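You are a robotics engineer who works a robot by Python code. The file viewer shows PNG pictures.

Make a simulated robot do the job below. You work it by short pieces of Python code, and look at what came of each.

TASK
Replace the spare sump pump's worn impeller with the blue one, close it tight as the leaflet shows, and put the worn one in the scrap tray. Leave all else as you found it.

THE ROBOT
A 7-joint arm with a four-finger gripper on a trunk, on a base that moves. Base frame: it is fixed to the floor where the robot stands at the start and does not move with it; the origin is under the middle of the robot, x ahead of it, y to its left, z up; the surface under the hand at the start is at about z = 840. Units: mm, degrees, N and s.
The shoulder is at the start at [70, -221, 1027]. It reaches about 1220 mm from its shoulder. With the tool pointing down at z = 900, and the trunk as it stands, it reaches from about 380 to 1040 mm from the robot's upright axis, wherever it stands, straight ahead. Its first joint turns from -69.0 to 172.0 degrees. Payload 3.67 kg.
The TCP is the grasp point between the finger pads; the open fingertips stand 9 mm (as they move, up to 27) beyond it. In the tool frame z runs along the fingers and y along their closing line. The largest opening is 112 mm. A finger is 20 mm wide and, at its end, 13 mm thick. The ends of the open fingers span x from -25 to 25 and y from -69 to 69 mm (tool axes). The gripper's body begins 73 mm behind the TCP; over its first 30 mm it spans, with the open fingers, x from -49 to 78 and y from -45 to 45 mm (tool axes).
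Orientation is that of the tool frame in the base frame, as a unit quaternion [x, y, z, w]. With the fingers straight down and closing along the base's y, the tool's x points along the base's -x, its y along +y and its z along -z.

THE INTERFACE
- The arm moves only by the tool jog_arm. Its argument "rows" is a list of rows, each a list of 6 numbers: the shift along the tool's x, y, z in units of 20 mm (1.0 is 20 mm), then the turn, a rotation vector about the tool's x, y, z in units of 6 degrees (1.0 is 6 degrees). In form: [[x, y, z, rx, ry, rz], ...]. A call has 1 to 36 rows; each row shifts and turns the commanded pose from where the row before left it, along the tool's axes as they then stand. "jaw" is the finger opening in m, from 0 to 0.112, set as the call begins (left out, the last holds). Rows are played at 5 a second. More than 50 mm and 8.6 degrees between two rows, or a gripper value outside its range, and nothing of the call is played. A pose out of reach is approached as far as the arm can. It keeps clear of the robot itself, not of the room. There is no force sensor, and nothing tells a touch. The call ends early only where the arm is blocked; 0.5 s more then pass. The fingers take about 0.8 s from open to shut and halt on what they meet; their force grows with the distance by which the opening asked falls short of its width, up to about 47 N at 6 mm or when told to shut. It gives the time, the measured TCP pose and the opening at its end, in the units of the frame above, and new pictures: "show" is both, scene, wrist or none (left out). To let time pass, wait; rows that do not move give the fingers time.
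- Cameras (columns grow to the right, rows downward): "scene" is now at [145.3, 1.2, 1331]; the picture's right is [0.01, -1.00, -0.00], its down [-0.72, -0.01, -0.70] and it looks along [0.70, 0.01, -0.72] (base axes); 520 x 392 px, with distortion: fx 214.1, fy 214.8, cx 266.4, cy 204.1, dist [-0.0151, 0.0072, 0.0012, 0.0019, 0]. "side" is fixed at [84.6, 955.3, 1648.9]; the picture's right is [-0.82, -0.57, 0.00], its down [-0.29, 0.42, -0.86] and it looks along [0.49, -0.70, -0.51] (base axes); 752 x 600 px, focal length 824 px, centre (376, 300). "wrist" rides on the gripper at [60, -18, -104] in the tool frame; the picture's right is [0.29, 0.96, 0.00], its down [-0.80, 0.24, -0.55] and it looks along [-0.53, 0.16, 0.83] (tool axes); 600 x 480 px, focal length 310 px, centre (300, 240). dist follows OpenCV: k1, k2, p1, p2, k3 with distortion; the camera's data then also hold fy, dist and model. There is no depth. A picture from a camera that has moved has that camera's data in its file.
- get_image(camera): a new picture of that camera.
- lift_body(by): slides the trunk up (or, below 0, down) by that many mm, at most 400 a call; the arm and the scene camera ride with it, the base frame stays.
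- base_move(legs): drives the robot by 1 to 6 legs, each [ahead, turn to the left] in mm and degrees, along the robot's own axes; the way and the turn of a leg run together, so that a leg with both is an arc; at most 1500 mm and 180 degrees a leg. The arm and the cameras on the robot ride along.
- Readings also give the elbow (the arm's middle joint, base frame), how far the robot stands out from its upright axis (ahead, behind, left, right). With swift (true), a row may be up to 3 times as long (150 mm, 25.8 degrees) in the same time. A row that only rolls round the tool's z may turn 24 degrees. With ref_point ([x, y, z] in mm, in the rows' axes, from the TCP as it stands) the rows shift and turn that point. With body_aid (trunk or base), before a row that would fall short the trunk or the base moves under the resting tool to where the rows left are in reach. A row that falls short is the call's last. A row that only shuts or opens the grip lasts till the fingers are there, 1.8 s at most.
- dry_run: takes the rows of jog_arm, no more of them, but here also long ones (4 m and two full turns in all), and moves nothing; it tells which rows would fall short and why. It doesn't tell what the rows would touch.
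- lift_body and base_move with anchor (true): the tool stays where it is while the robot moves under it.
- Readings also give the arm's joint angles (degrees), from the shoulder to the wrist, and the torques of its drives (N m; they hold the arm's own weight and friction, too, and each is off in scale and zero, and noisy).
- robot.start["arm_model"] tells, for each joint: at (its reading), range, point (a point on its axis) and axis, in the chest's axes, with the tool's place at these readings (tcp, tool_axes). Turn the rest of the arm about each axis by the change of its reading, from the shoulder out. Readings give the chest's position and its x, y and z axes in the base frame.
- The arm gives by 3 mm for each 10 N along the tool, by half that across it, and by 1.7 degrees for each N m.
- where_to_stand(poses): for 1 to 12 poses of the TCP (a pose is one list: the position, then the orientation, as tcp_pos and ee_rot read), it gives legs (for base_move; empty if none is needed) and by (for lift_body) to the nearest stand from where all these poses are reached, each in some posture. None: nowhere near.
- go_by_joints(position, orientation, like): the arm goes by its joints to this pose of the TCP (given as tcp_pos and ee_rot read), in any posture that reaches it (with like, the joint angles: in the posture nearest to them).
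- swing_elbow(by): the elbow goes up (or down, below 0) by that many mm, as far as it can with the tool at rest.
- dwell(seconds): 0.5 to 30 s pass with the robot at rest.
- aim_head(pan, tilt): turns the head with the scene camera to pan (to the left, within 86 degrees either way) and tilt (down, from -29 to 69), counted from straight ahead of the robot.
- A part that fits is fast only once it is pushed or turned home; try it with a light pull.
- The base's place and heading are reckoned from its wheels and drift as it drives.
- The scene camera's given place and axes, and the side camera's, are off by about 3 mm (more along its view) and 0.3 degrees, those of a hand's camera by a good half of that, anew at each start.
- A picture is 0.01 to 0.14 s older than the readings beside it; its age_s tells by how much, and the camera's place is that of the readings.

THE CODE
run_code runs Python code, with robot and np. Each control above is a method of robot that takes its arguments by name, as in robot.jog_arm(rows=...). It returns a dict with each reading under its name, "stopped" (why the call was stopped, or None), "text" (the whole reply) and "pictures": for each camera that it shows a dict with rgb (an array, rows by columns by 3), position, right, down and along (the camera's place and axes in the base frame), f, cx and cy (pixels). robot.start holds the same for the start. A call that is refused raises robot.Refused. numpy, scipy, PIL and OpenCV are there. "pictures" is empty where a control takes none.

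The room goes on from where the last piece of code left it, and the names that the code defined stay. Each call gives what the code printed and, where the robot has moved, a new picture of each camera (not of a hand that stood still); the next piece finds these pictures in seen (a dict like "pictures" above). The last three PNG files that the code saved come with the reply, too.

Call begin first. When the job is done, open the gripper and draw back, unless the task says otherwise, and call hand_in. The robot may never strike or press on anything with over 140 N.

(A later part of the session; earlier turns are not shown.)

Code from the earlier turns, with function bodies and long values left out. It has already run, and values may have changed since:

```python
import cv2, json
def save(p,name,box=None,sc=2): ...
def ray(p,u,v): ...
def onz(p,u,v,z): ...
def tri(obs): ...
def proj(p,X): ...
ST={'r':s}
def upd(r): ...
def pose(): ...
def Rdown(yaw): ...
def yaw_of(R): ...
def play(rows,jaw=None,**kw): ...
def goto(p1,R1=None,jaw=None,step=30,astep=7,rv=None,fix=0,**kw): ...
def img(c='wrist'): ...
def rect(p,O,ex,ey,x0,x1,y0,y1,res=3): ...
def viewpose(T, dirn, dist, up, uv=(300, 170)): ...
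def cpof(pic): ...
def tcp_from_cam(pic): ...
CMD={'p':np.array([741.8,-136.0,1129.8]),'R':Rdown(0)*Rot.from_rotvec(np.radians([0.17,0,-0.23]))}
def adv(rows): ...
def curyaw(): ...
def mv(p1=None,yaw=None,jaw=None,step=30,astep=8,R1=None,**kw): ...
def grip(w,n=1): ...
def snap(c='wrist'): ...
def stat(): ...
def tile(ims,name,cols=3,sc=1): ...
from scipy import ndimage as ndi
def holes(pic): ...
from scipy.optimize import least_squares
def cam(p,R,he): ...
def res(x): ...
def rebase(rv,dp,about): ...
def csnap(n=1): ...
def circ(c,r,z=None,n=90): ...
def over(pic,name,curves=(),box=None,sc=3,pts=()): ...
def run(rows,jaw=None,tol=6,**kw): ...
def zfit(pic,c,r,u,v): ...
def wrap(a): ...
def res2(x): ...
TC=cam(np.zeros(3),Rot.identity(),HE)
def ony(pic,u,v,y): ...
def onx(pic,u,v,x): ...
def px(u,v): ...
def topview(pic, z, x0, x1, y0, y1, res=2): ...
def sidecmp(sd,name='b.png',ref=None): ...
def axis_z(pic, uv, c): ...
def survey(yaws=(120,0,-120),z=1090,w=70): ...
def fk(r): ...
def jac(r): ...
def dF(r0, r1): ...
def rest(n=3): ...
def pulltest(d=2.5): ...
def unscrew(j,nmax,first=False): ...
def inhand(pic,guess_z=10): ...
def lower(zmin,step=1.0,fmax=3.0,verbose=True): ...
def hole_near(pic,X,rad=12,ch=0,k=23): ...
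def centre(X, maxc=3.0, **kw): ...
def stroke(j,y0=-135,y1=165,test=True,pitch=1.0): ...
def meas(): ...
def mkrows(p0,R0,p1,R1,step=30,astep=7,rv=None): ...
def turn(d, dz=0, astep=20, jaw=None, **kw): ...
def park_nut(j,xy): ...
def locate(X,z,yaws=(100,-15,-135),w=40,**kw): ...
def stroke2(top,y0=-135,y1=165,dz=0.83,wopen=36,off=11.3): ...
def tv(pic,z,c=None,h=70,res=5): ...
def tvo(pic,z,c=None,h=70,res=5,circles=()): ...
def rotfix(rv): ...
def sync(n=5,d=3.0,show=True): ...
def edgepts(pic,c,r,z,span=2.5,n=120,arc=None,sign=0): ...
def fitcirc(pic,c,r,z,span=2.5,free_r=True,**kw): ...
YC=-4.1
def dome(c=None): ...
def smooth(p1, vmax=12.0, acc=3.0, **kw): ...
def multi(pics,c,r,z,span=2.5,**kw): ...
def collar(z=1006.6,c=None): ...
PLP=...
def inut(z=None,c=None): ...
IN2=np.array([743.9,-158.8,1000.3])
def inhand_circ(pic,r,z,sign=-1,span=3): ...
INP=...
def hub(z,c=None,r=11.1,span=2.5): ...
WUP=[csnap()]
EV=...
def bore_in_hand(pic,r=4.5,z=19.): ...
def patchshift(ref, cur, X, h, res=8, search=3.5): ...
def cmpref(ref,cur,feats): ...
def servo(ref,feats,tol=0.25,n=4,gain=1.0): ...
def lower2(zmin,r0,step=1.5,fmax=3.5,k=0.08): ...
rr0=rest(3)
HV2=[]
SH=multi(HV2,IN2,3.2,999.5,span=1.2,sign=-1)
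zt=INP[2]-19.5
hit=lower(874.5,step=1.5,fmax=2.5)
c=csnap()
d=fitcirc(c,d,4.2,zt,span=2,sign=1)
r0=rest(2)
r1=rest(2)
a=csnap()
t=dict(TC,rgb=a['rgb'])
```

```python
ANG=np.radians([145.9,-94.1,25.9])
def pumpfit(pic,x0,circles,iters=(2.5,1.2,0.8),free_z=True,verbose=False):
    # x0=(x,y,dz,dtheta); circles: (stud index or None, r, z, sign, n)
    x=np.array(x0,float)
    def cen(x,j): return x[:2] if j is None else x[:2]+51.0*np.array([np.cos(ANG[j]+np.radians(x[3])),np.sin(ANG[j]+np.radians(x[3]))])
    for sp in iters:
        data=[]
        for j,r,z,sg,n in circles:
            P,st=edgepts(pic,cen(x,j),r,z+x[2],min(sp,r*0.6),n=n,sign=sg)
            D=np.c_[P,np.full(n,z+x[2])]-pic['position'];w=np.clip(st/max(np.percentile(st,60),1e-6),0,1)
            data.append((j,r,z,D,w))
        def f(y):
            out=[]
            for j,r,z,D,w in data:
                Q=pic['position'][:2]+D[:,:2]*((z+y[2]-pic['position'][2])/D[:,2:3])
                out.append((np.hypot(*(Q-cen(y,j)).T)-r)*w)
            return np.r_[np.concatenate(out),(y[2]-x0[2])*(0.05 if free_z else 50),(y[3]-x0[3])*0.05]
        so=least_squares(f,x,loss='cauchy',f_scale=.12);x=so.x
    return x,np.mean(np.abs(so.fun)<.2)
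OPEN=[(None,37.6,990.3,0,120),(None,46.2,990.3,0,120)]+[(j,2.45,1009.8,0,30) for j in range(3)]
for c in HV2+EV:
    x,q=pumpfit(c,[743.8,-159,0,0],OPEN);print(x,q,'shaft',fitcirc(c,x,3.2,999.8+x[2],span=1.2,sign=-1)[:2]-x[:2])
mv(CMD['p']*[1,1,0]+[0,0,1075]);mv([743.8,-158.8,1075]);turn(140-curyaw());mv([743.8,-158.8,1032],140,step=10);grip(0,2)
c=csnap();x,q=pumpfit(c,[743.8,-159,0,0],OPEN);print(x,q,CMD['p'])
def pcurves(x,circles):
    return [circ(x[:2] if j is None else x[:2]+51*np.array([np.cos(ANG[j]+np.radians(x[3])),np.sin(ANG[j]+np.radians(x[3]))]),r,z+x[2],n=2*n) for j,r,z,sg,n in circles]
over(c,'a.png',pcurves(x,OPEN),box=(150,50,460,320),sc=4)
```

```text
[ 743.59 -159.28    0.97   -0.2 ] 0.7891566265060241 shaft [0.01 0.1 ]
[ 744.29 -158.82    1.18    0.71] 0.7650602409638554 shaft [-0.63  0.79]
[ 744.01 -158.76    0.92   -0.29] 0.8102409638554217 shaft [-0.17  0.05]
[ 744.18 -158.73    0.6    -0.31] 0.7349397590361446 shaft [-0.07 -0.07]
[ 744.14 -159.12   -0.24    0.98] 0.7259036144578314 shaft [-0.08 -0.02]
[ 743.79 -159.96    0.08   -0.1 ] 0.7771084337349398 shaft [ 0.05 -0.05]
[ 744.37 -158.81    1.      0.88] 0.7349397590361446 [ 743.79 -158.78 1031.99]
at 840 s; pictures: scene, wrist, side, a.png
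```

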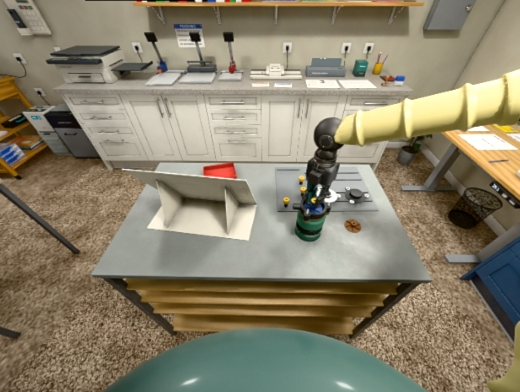

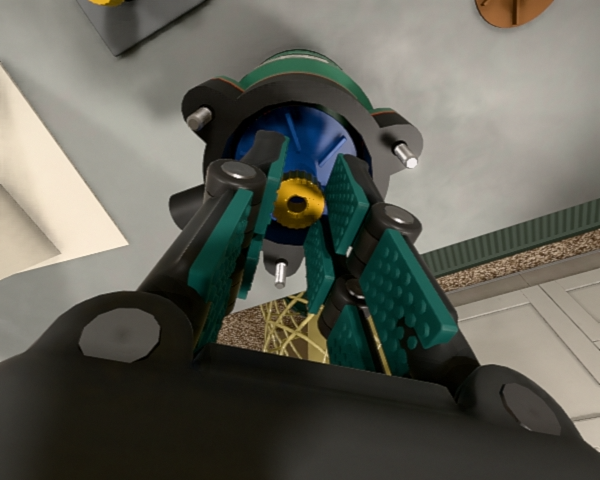

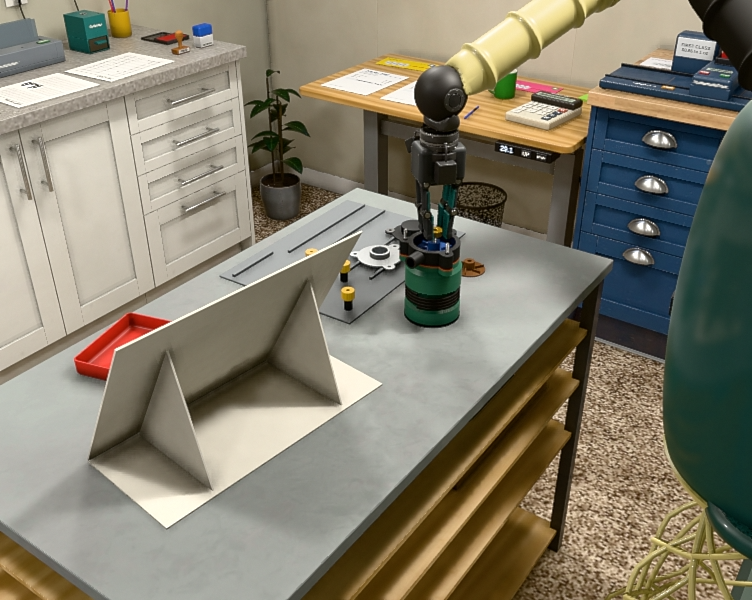

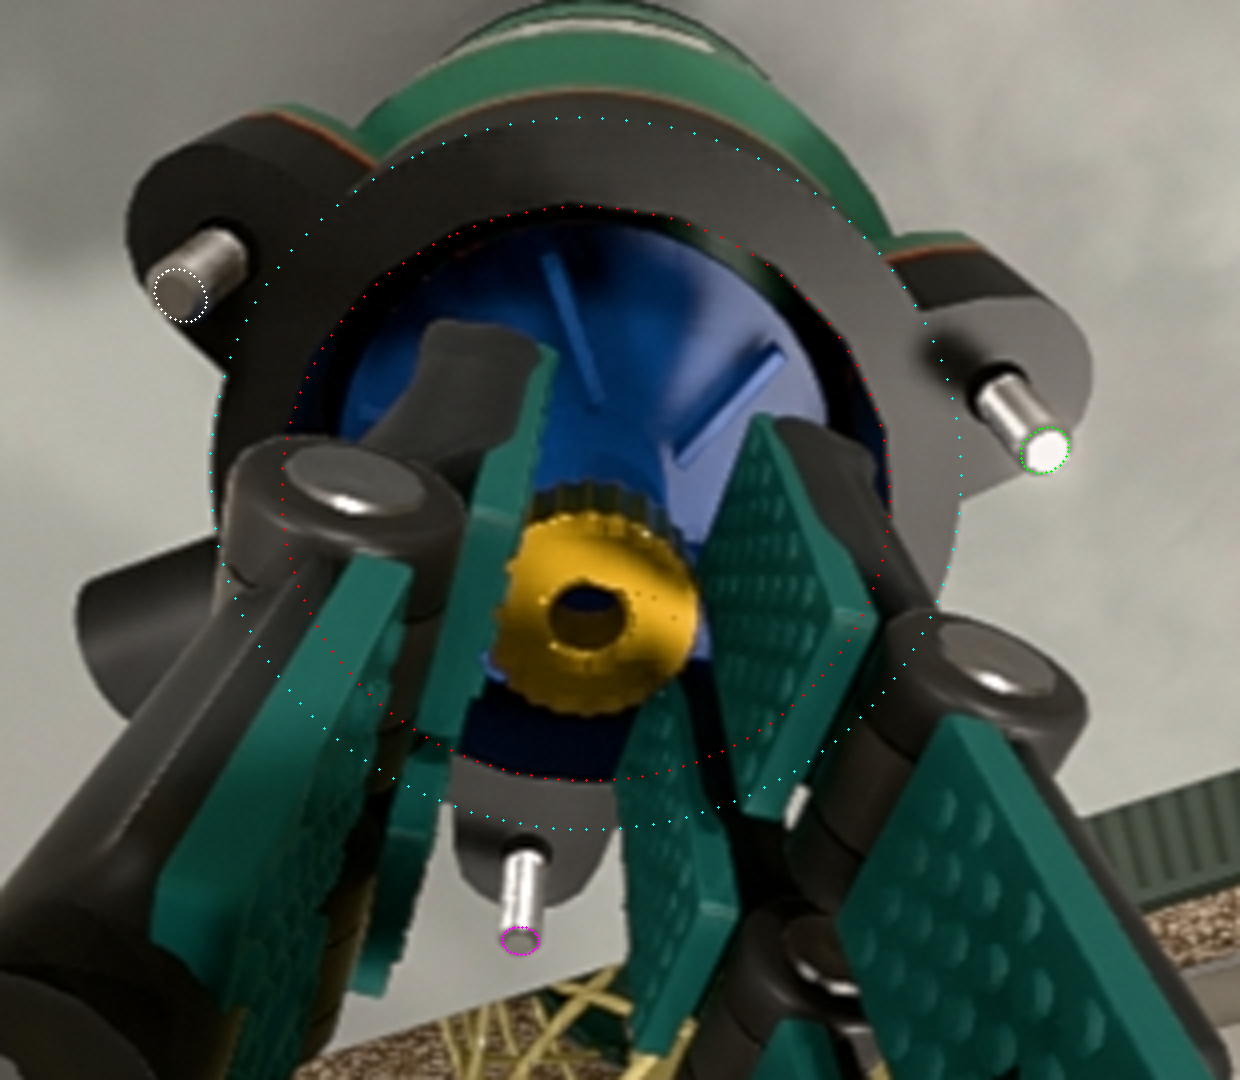

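```python
mv(CMD['p']+[0.4,0,-1.5]);grip(0,1);c=csnap();x,q=pumpfit(c,x,OPEN);print(x,q,CMD['p'])
r0=rest(2);print(lower2(1019,r0,step=1.0,fmax=3.0))
c=csnap();x,q=pumpfit(c,x,OPEN);print(x,q,CMD['p'])
over(c,'a.png',box=(230,130,370,270),sc=6)
```

```text
[ 743.8  -158.52    1.36    0.8 ] 0.7530120481927711 [ 744.19 -158.78 1030.49]
  z 1029.5 meas [742.9, -162.1, 1029.1] F [-0.96  0.62  1.41]
  z 1028.5 meas [742.9, -162.1, 1029.1] F [0.43 0.65 0.77]
  z 1027.5 meas [743.7, -160.5, 1028.1] F [-0.19 -0.13  0.68]
  z 1026.5 meas [743.9, -162.0, 1026.2] F [0.53 0.19 0.09]
  z 1025.5 meas [744.0, -162.1, 1026.9] F [ 0.28 -0.63  0.09]
  z 1024.5 meas [742.7, -159.8, 1024.8] F [ 1.7  -2.26  1.27]
  z 1023.5 meas [742.7, -159.8, 1024.8] F [-0.19 -1.21 -1.17]
  z 1022.5 meas [742.7, -159.7, 1024.8] F [ 0.41 -1.03 -0.55]
  z 1021.5 meas [742.7, -159.7, 1024.8] F [ 1.5   2.78 -4.91]
True
[ 744.21 -158.76   -1.3     0.9 ] 0.7349397590361446 [ 744.09 -158.58 1021.49]
at 849 s; pictures: scene, wrist, side, a.png
```

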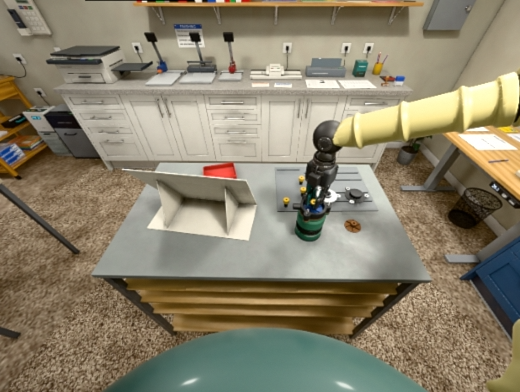

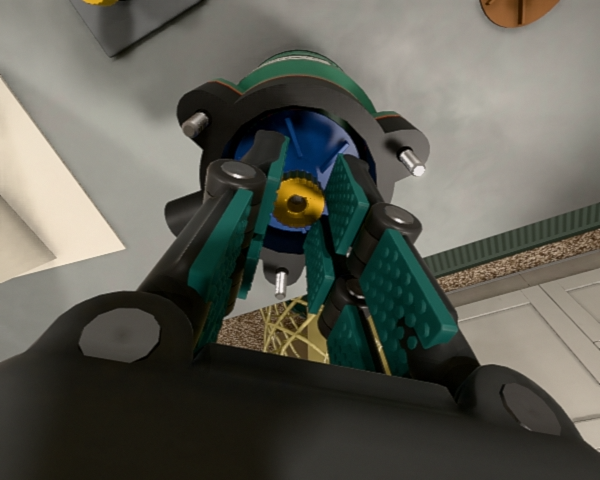

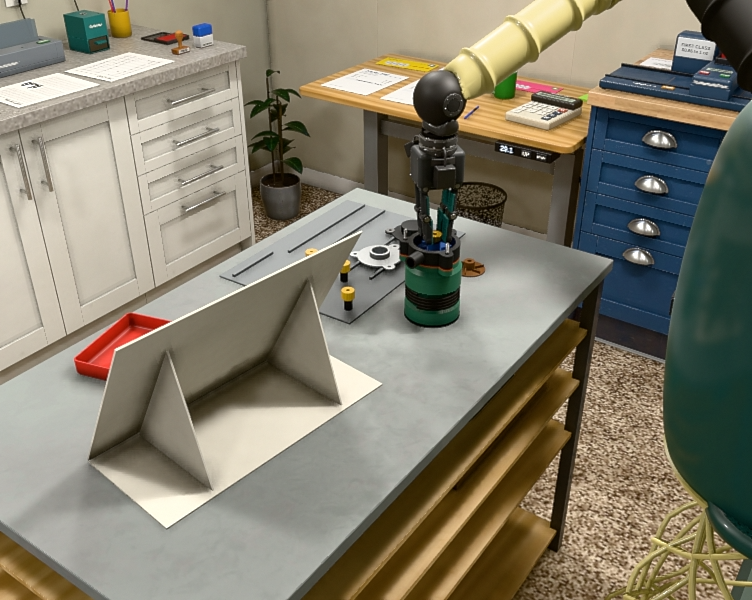

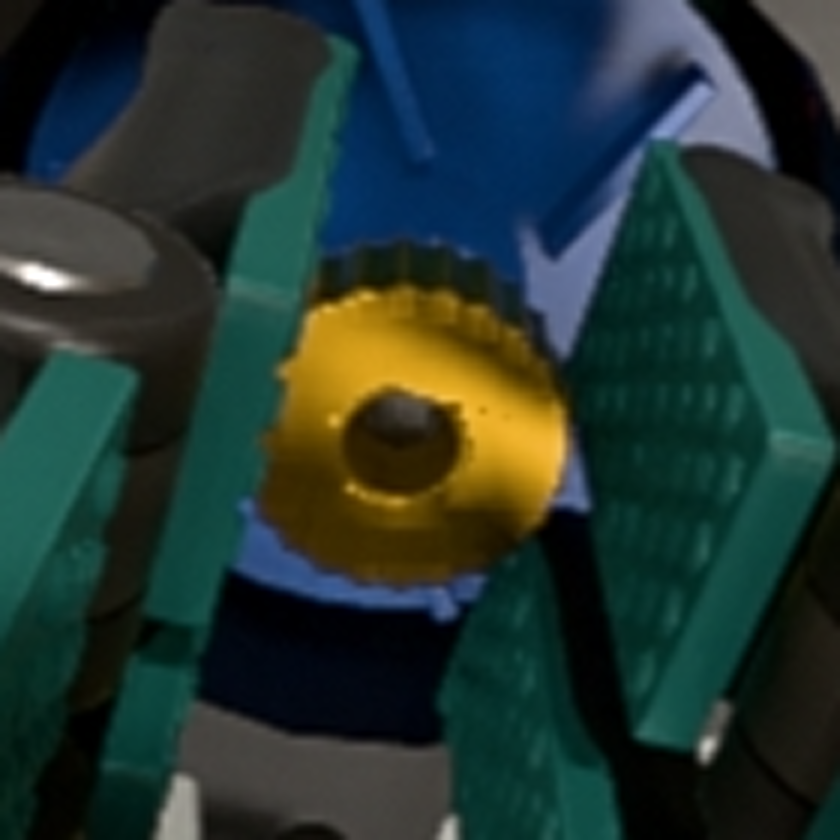

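```python
def yawlag():
    p,R=pose();return np.degrees((R*CMD['R'].inv()).as_rotvec())[2]
def cw(total,seg=46,pitch=1.25,tmax=0.3,verbose=True):
    done=0
    while done<total-1e-6:
        d=min(seg,total-done);turn(-d,dz=-d/360*pitch,astep=12);done+=d
        r=ST['r'];t7=r['joint torques'][6]
        if verbose: print('  yaw %.0f z %.1f meas %.1f t7 %.2f lag %.2f w %.1f'%(curyaw(),CMD['p'][2],r['tcp_pos'][2],t7,yawlag(),r['gripper_width']))
        if abs(t7)>tmax: return done,True
    return done,False
mv(CMD['p']+[0,0,0.5])
print(cw(275))
mv(CMD['p']+[0,0,2.0]);print(pulltest(2.5));mv(CMD['p']-[0,0,2.5]);stat()
```

```text
yaw 94 z 1021.8 meas 1024.6 t7 -0.01 lag 0.13 w 21.9
  yaw 48 z 1021.6 meas 1024.5 t7 -0.04 lag 0.16 w 21.9
  yaw 2 z 1021.4 meas 1024.3 t7 0.00 lag 0.18 w 21.9
  yaw -44 z 1021.2 meas 1023.2 t7 -0.19 lag -0.05 w 21.9
  yaw -90 z 1021.0 meas 1023.0 t7 -0.17 lag 0.32 w 21.9
  yaw -135 z 1020.8 meas 1022.8 t7 -0.04 lag 0.18 w 21.9
(275, False)
(array([ 0.58, -0.51,  3.36,  0.08,  0.14,  0.04]), 0.10000000000002274)
t 858.2 cmd [ 744.09 -158.58 1022.79] yaw -135.0 dp [-1.69 -2.22  0.01] drot [-0.15  0.06  0.03] w 21.9 q7 150.7 tau [29.69, 3.93, 2.38, -8.7, 0.22, -0.19, -0.04]
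at 858 s; pictures: scene, wrist, side
```

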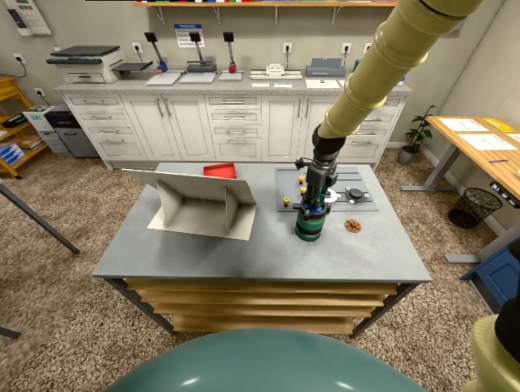

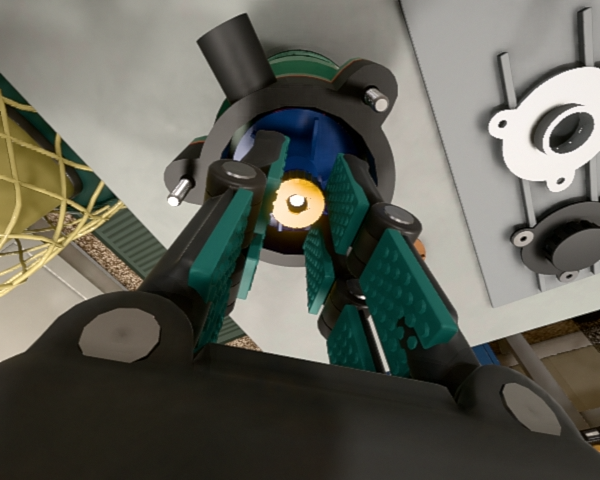

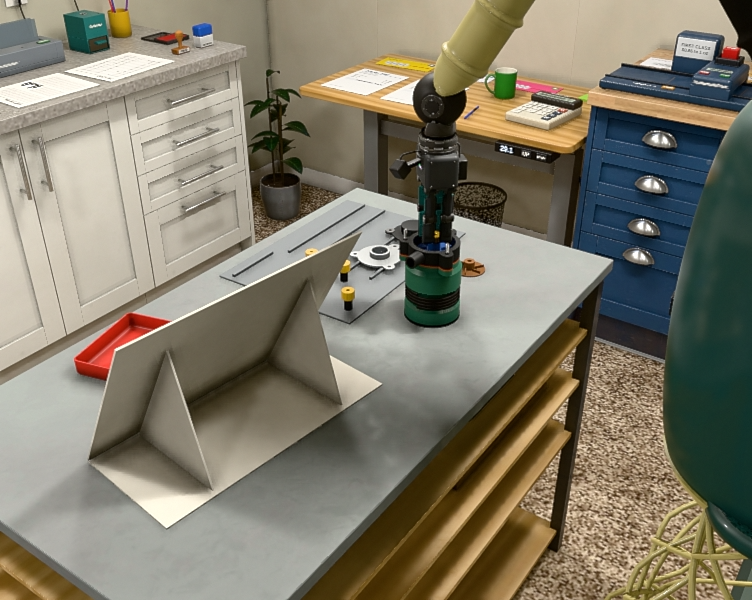

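```python
NC=np.array([744.0,-158.8]);zc=1023.2;tot=275
def regrip(xy,z,y0=165,wopen=32):
    grip(wopen,2);turn(y0-curyaw(),astep=23);mv([xy[0],xy[1],z],step=10);grip(wopen,1);grip(0,2)
for i in range(3):
    regrip(NC,zc);d,t=cw(300,seg=60);tot+=d;zc-=d/360*1.25;print(tot,t)
    if t: break
```

```text
yaw 105 z 1023.0 meas 1023.2 t7 -0.06 lag -0.21 w 21.7
  yaw 45 z 1022.8 meas 1023.0 t7 0.03 lag -0.44 w 21.7
  yaw -15 z 1022.6 meas 1021.9 t7 -0.13 lag -0.29 w 21.7
  yaw -75 z 1022.4 meas 1021.7 t7 -0.23 lag -0.30 w 21.7
  yaw -135 z 1022.2 meas 1021.5 t7 0.02 lag -0.33 w 21.3
575 False
  yaw 105 z 1022.0 meas 1021.8 t7 0.01 lag -0.05 w 21.7
  yaw 45 z 1021.8 meas 1021.5 t7 -0.02 lag 0.03 w 21.7
  yaw -15 z 1021.6 meas 1022.5 t7 -0.12 lag -0.17 w 21.7
  yaw -75 z 1021.4 meas 1022.3 t7 -0.17 lag -0.21 w 21.7
  yaw -135 z 1021.2 meas 1022.1 t7 0.02 lag -0.23 w 21.7
875 False
  yaw 105 z 1020.9 meas 1020.7 t7 -0.19 lag -0.05 w 21.9
  yaw 45 z 1020.7 meas 1020.5 t7 -0.14 lag 0.03 w 21.9
  yaw -15 z 1020.5 meas 1020.3 t7 0.03 lag -0.29 w 21.9
  yaw -75 z 1020.3 meas 1019.2 t7 -0.02 lag -0.21 w 21.9
  yaw -135 z 1020.1 meas 1019.0 t7 -0.13 lag -0.18 w 21.9
1175 False
at 895 s; pictures: scene, wrist, side
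```

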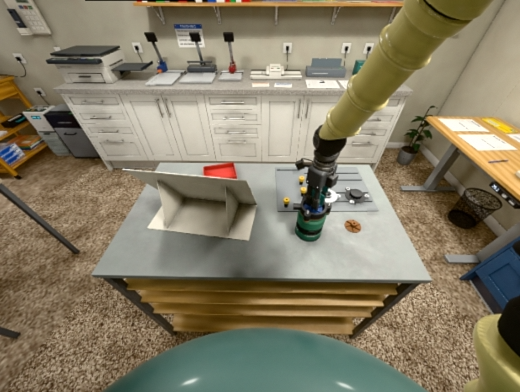

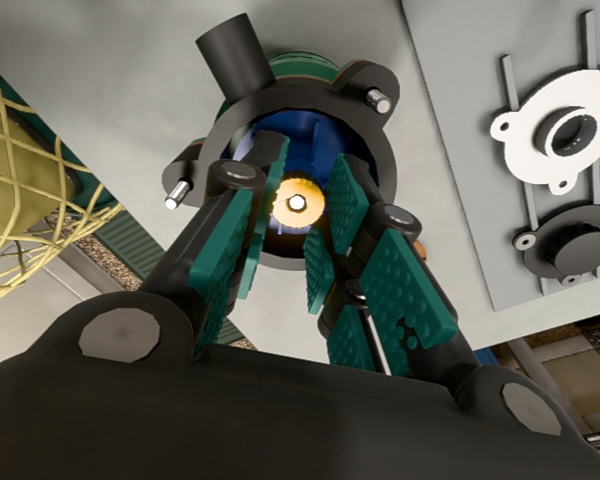

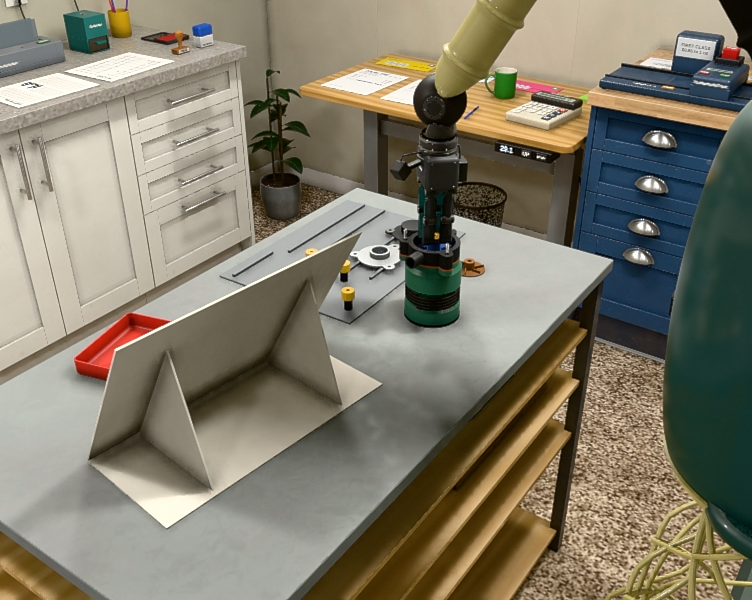

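```python
regrip(NC,zc);d,t=cw(120,seg=40);tot+=d;zc-=d/360*1.25
if not t:
    d,t=cw(180,seg=10,tmax=0.28);tot+=d;zc-=d/360*1.25
print(tot,t)
c=csnap();print(pumpfit(c,[744,-158.8,0,0],OPEN));sidecmp(snap('side'))
```

```text
yaw 125 z 1020.0 meas 1019.1 t7 -0.16 lag -0.03 w 22.0
  yaw 85 z 1019.9 meas 1018.9 t7 -0.13 lag -0.11 w 21.7
  yaw 45 z 1019.8 meas 1018.8 t7 -0.10 lag 0.03 w 21.7
  yaw 35 z 1019.8 meas 1018.8 t7 -0.09 lag 0.17 w 21.7
  yaw 25 z 1019.8 meas 1018.7 t7 -0.13 lag -0.04 w 21.7
  yaw 15 z 1019.8 meas 1018.7 t7 -0.13 lag 0.17 w 21.7
  yaw 5 z 1019.8 meas 1018.7 t7 -0.05 lag 0.16 w 21.7
  yaw -5 z 1019.8 meas 1019.1 t7 -0.03 lag -0.04 w 21.7
  yaw -15 z 1019.8 meas 1019.1 t7 -0.13 lag 0.05 w 21.7
  yaw -25 z 1019.8 meas 1019.1 t7 0.08 lag 0.18 w 21.7
  yaw -35 z 1019.8 meas 1019.0 t7 -0.09 lag 0.09 w 21.7
  yaw -45 z 1019.8 meas 1019.0 t7 0.11 lag 0.44 w 21.7
  yaw -55 z 1019.8 meas 1019.0 t7 -0.05 lag 0.23 w 21.7
  yaw -65 z 1019.8 meas 1019.0 t7 0.04 lag 0.22 w 21.7
  yaw -75 z 1019.8 meas 1018.9 t7 0.10 lag 0.37 w 21.7
  yaw -85 z 1019.8 meas 1018.9 t7 0.13 lag 0.11 w 21.7
  yaw -95 z 1019.8 meas 1018.9 t7 0.12 lag 0.06 w 21.7
  yaw -105 z 1019.8 meas 1018.9 t7 0.26 lag 0.30 w 21.7
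  yaw -115 z 1019.8 meas 1018.8 t7 0.15 lag 0.35 w 21.7
  yaw -125 z 1019.8 meas 1018.8 t7 0.19 lag 0.44 w 21.7
  yaw -135 z 1019.8 meas 1018.8 t7 0.42 lag 0.54 w 22.1
1475 True
(array([ 744.1 , -158.61,    1.42,   -0.24]), np.float64(0.7439759036144579))
at 914 s; pictures: scene, wrist, side, b.png
```

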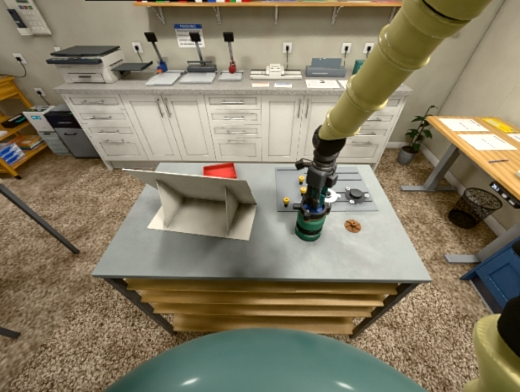

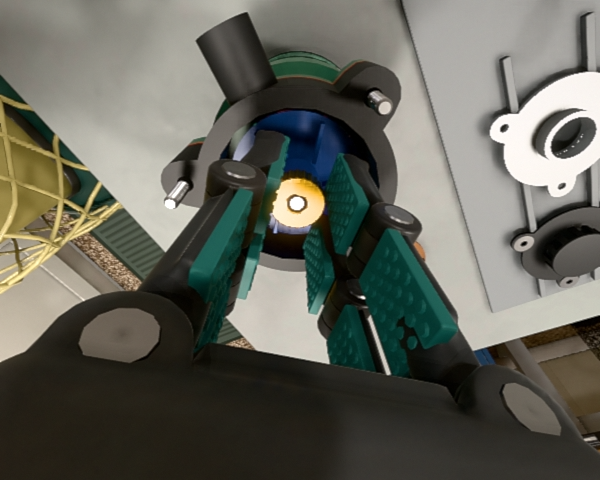

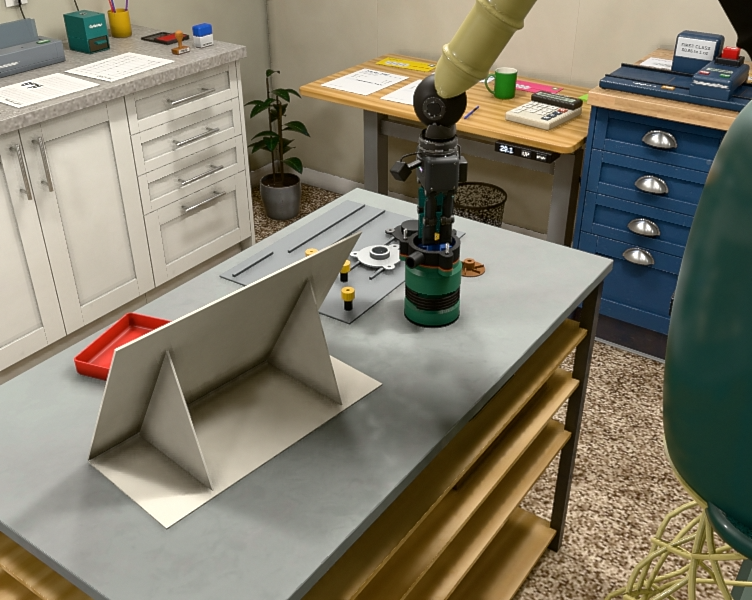

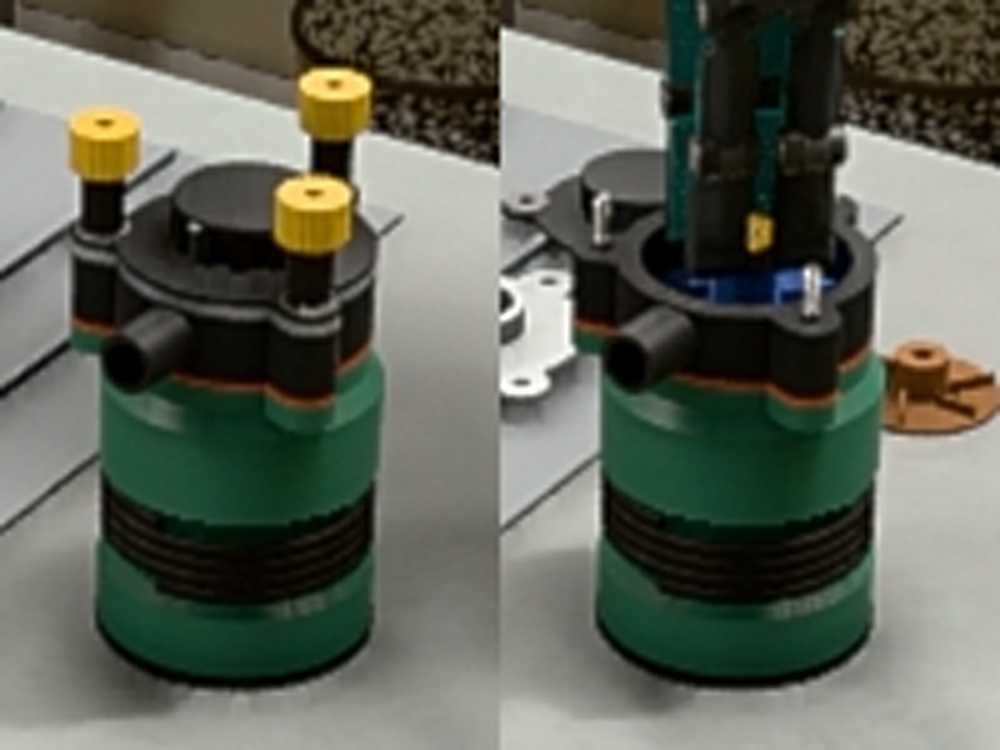

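```python
print(rest(5)['joint torques'],yawlag())
ims=[csnap()]
for i in range(3):
    turn(-3);print(rest(3)['joint torques'],yawlag(),ST['r']['gripper_width']);ims.append(csnap())
print(pumpfit(ims[-1],[744,-158.8,1,0],OPEN))
tile([over(x,None,box=(255,160,340,245),sc=4) for x in ims],'a.png',4)
```

```text
[30.6   3.05  5.05 -9.43  0.73  0.2   0.1 ] 0.28379970750812245
[31.83  4.87  2.69 -9.89  0.3   0.32  0.12] 0.30528959781375825 22.1
[ 32.39   5.08   1.13 -10.41   0.32   0.28   0.22] 0.2614043773925267 22.1
[ 31.98   5.66   1.22 -10.25   0.26   0.17   0.16] 0.4713826091302585 22.1
(array([ 744.15, -158.64,    1.49,    0.84]), np.float64(0.7801204819277109))
at 920 s; pictures: scene, wrist, side, a.png
```

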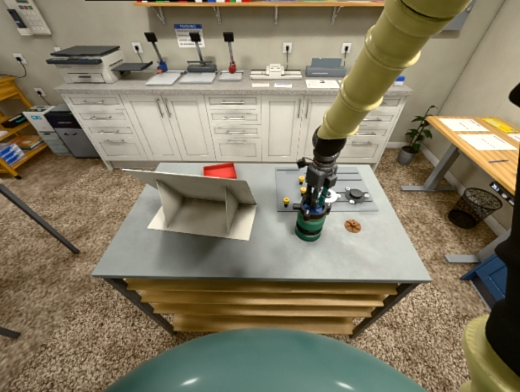

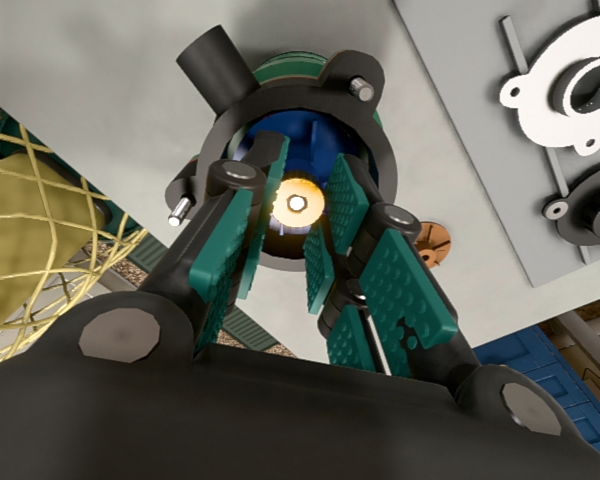

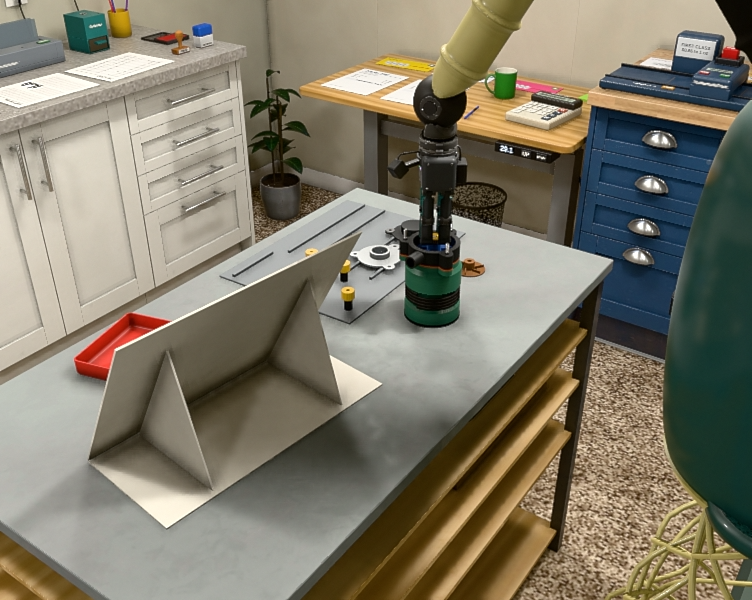

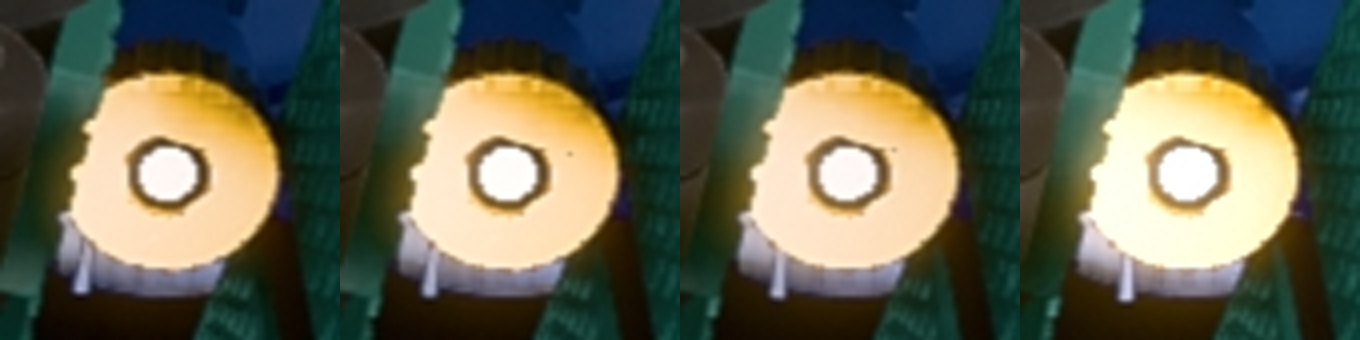

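```python
def knurl(pic,ztool,r0=11.6,r1=13.0,arcs=((125,235),),N=24,show=False):
    t=dict(TC,rgb=pic['rgb']);a=np.concatenate([np.arange(x,y,0.5) for x,y in arcs]);rr=np.linspace(r0,r1,8)
    X=np.stack([np.outer(rr,np.cos(np.radians(a))),np.outer(rr,np.sin(np.radians(a))),np.full((8,len(a)),ztool)],-1)
    uv=proj(t,X.reshape(-1,3)).astype(np.float32).reshape(8,len(a),2)
    pr=cv2.remap(pic['rgb'].astype(np.float32),uv[...,0]-.5,uv[...,1]-.5,cv2.INTER_CUBIC)
    g=(pr[...,0]-pr[...,2]).mean(0);g=g-ndi.gaussian_filter1d(g,25);g=g*np.hanning(len(g))
    z=(g*np.exp(-1j*N*np.radians(a))).sum()/len(g)
    return np.degrees(np.angle(z))/N,abs(z)
regrip(NC,1019.6,y0=60)
ims=[csnap()];print([ (N,round(knurl(ims[0],19,N=N)[1],2)) for N in (20,22,24,26,28,30)])
for i in range(8):
    turn(-4);t7=ST['r']['joint torques'][6];ims.append(csnap());print('t7 %.2f rest %.2f lag %.2f w %.1f'%(t7,rest(2)['joint torques'][6],yawlag(),ST['r']['gripper_width']),np.round(knurl(ims[-1],19),2))
    if t7>0.6: break
print(pumpfit(ims[-1],[744,-158.8,1,0],OPEN))
tile([over(x,None,box=(255,160,340,245),sc=4) for x in ims],'a.png',3)
```

```text
[(20, np.float64(0.3)), (22, np.float64(1.3)), (24, np.float64(2.31)), (26, np.float64(2.13)), (28, np.float64(1.04)), (30, np.float64(0.05))]
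t7 0.29 rest 0.24 lag 0.31 w 22.5 [-4.26  3.1 ]
t7 0.42 rest 0.26 lag 0.31 w 22.5 [-4.19  2.96]
t7 0.33 rest 0.22 lag 0.26 w 22.5 [-4.12  2.99]
t7 0.38 rest 0.31 lag 0.41 w 22.5 [-4.33  3.23]
t7 0.45 rest 0.23 lag 0.50 w 22.5 [-4.14  3.36]
t7 0.49 rest 0.23 lag 0.47 w 22.5 [-3.72  2.91]
t7 0.51 rest 0.24 lag 0.16 w 22.5 [-4.68  2.96]
t7 0.56 rest 0.33 lag 0.60 w 22.5 [-3.93  2.78]
(array([ 743.85, -158.58,    0.75,   -0.09]), np.float64(0.7560240963855421))
at 934 s; pictures: scene, wrist, side, a.png
```

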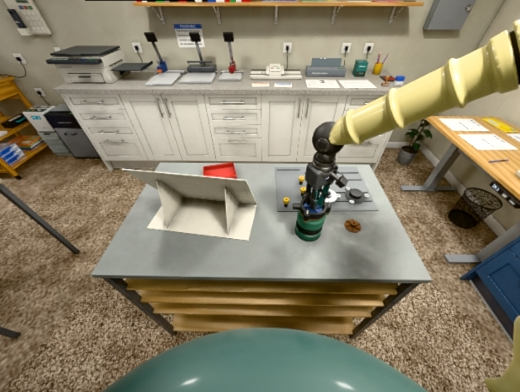

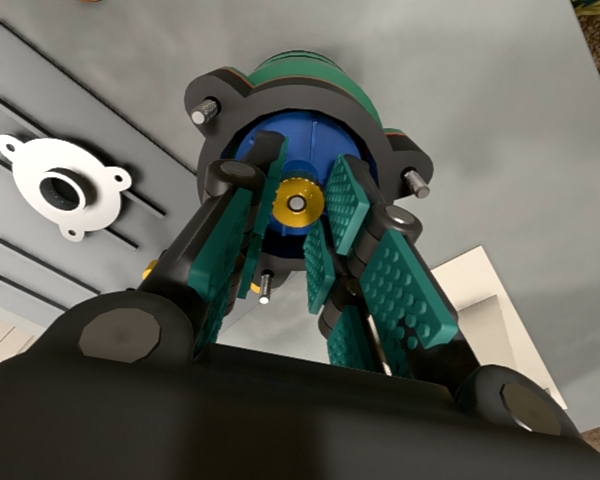

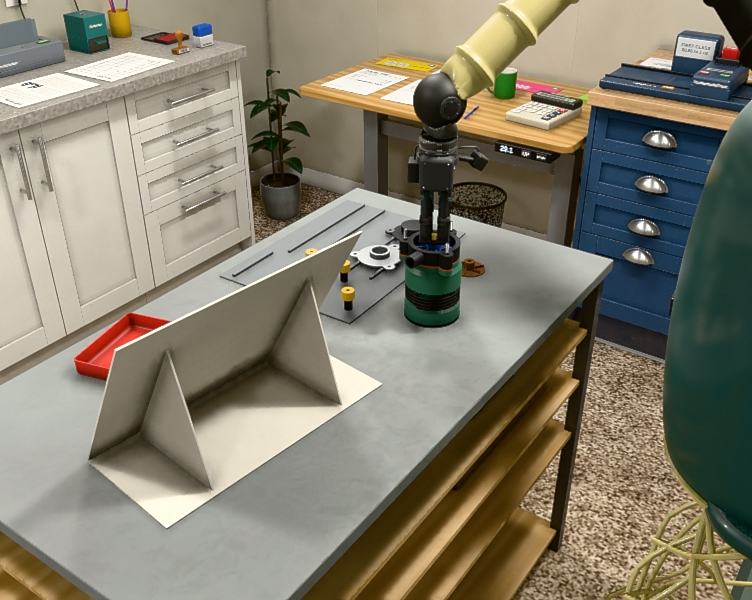

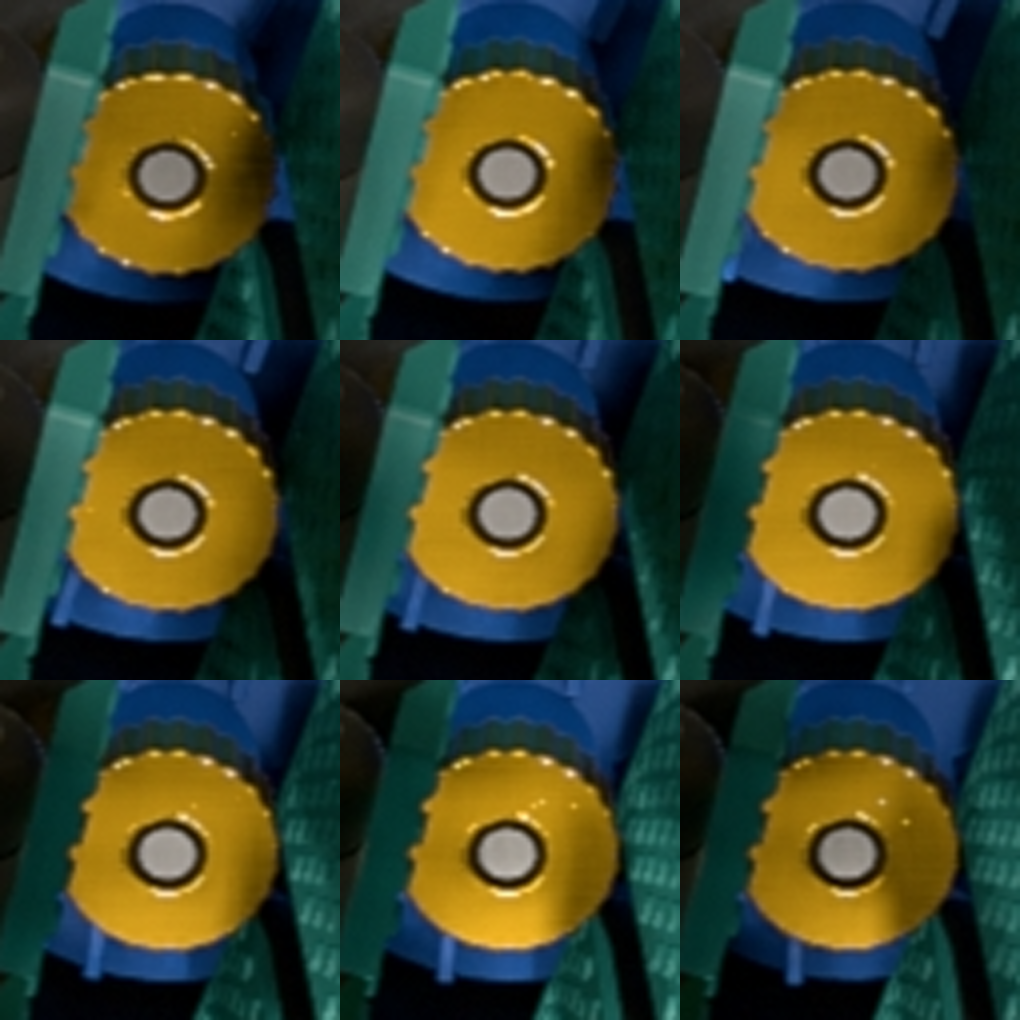

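```python
turn(1);grip(32,3);mv(CMD['p']+[0,0,20],step=8);grip(90,1);turn(YC-curyaw());mv([744,-158.8,1040],YC);grip(112,2)
OPENREF=csnap();save(OPENREF,'b.png',(170,50,450,300),3)
mv([744,-158.8,1075]);mv([PLP[0],PLP[1],1075],YC);mv([PLP[0],PLP[1],PLP[2]+35]);grip(112,2)
c=csnap();zp=PLP[2]-29.2
PLATE=[(None,46.3,zp,0,120),(None,16.7,zp+12.3,1,80)]+[(j,3.4,zp,1,40) for j in range(3)]
x,q=pumpfit(c,[PLP[0],PLP[1],0,0.5],PLATE);print(x,q,PLP)
over(c,'a.png',pcurves(x,PLATE),box=(160,50,440,290),sc=4)
```

```text
[ 937.64 -267.59    2.4     0.98] 0.7981366459627329 [ 935.99 -267.98  883.19]
at 946 s; pictures: scene, wrist, side, b.png, a.png
```

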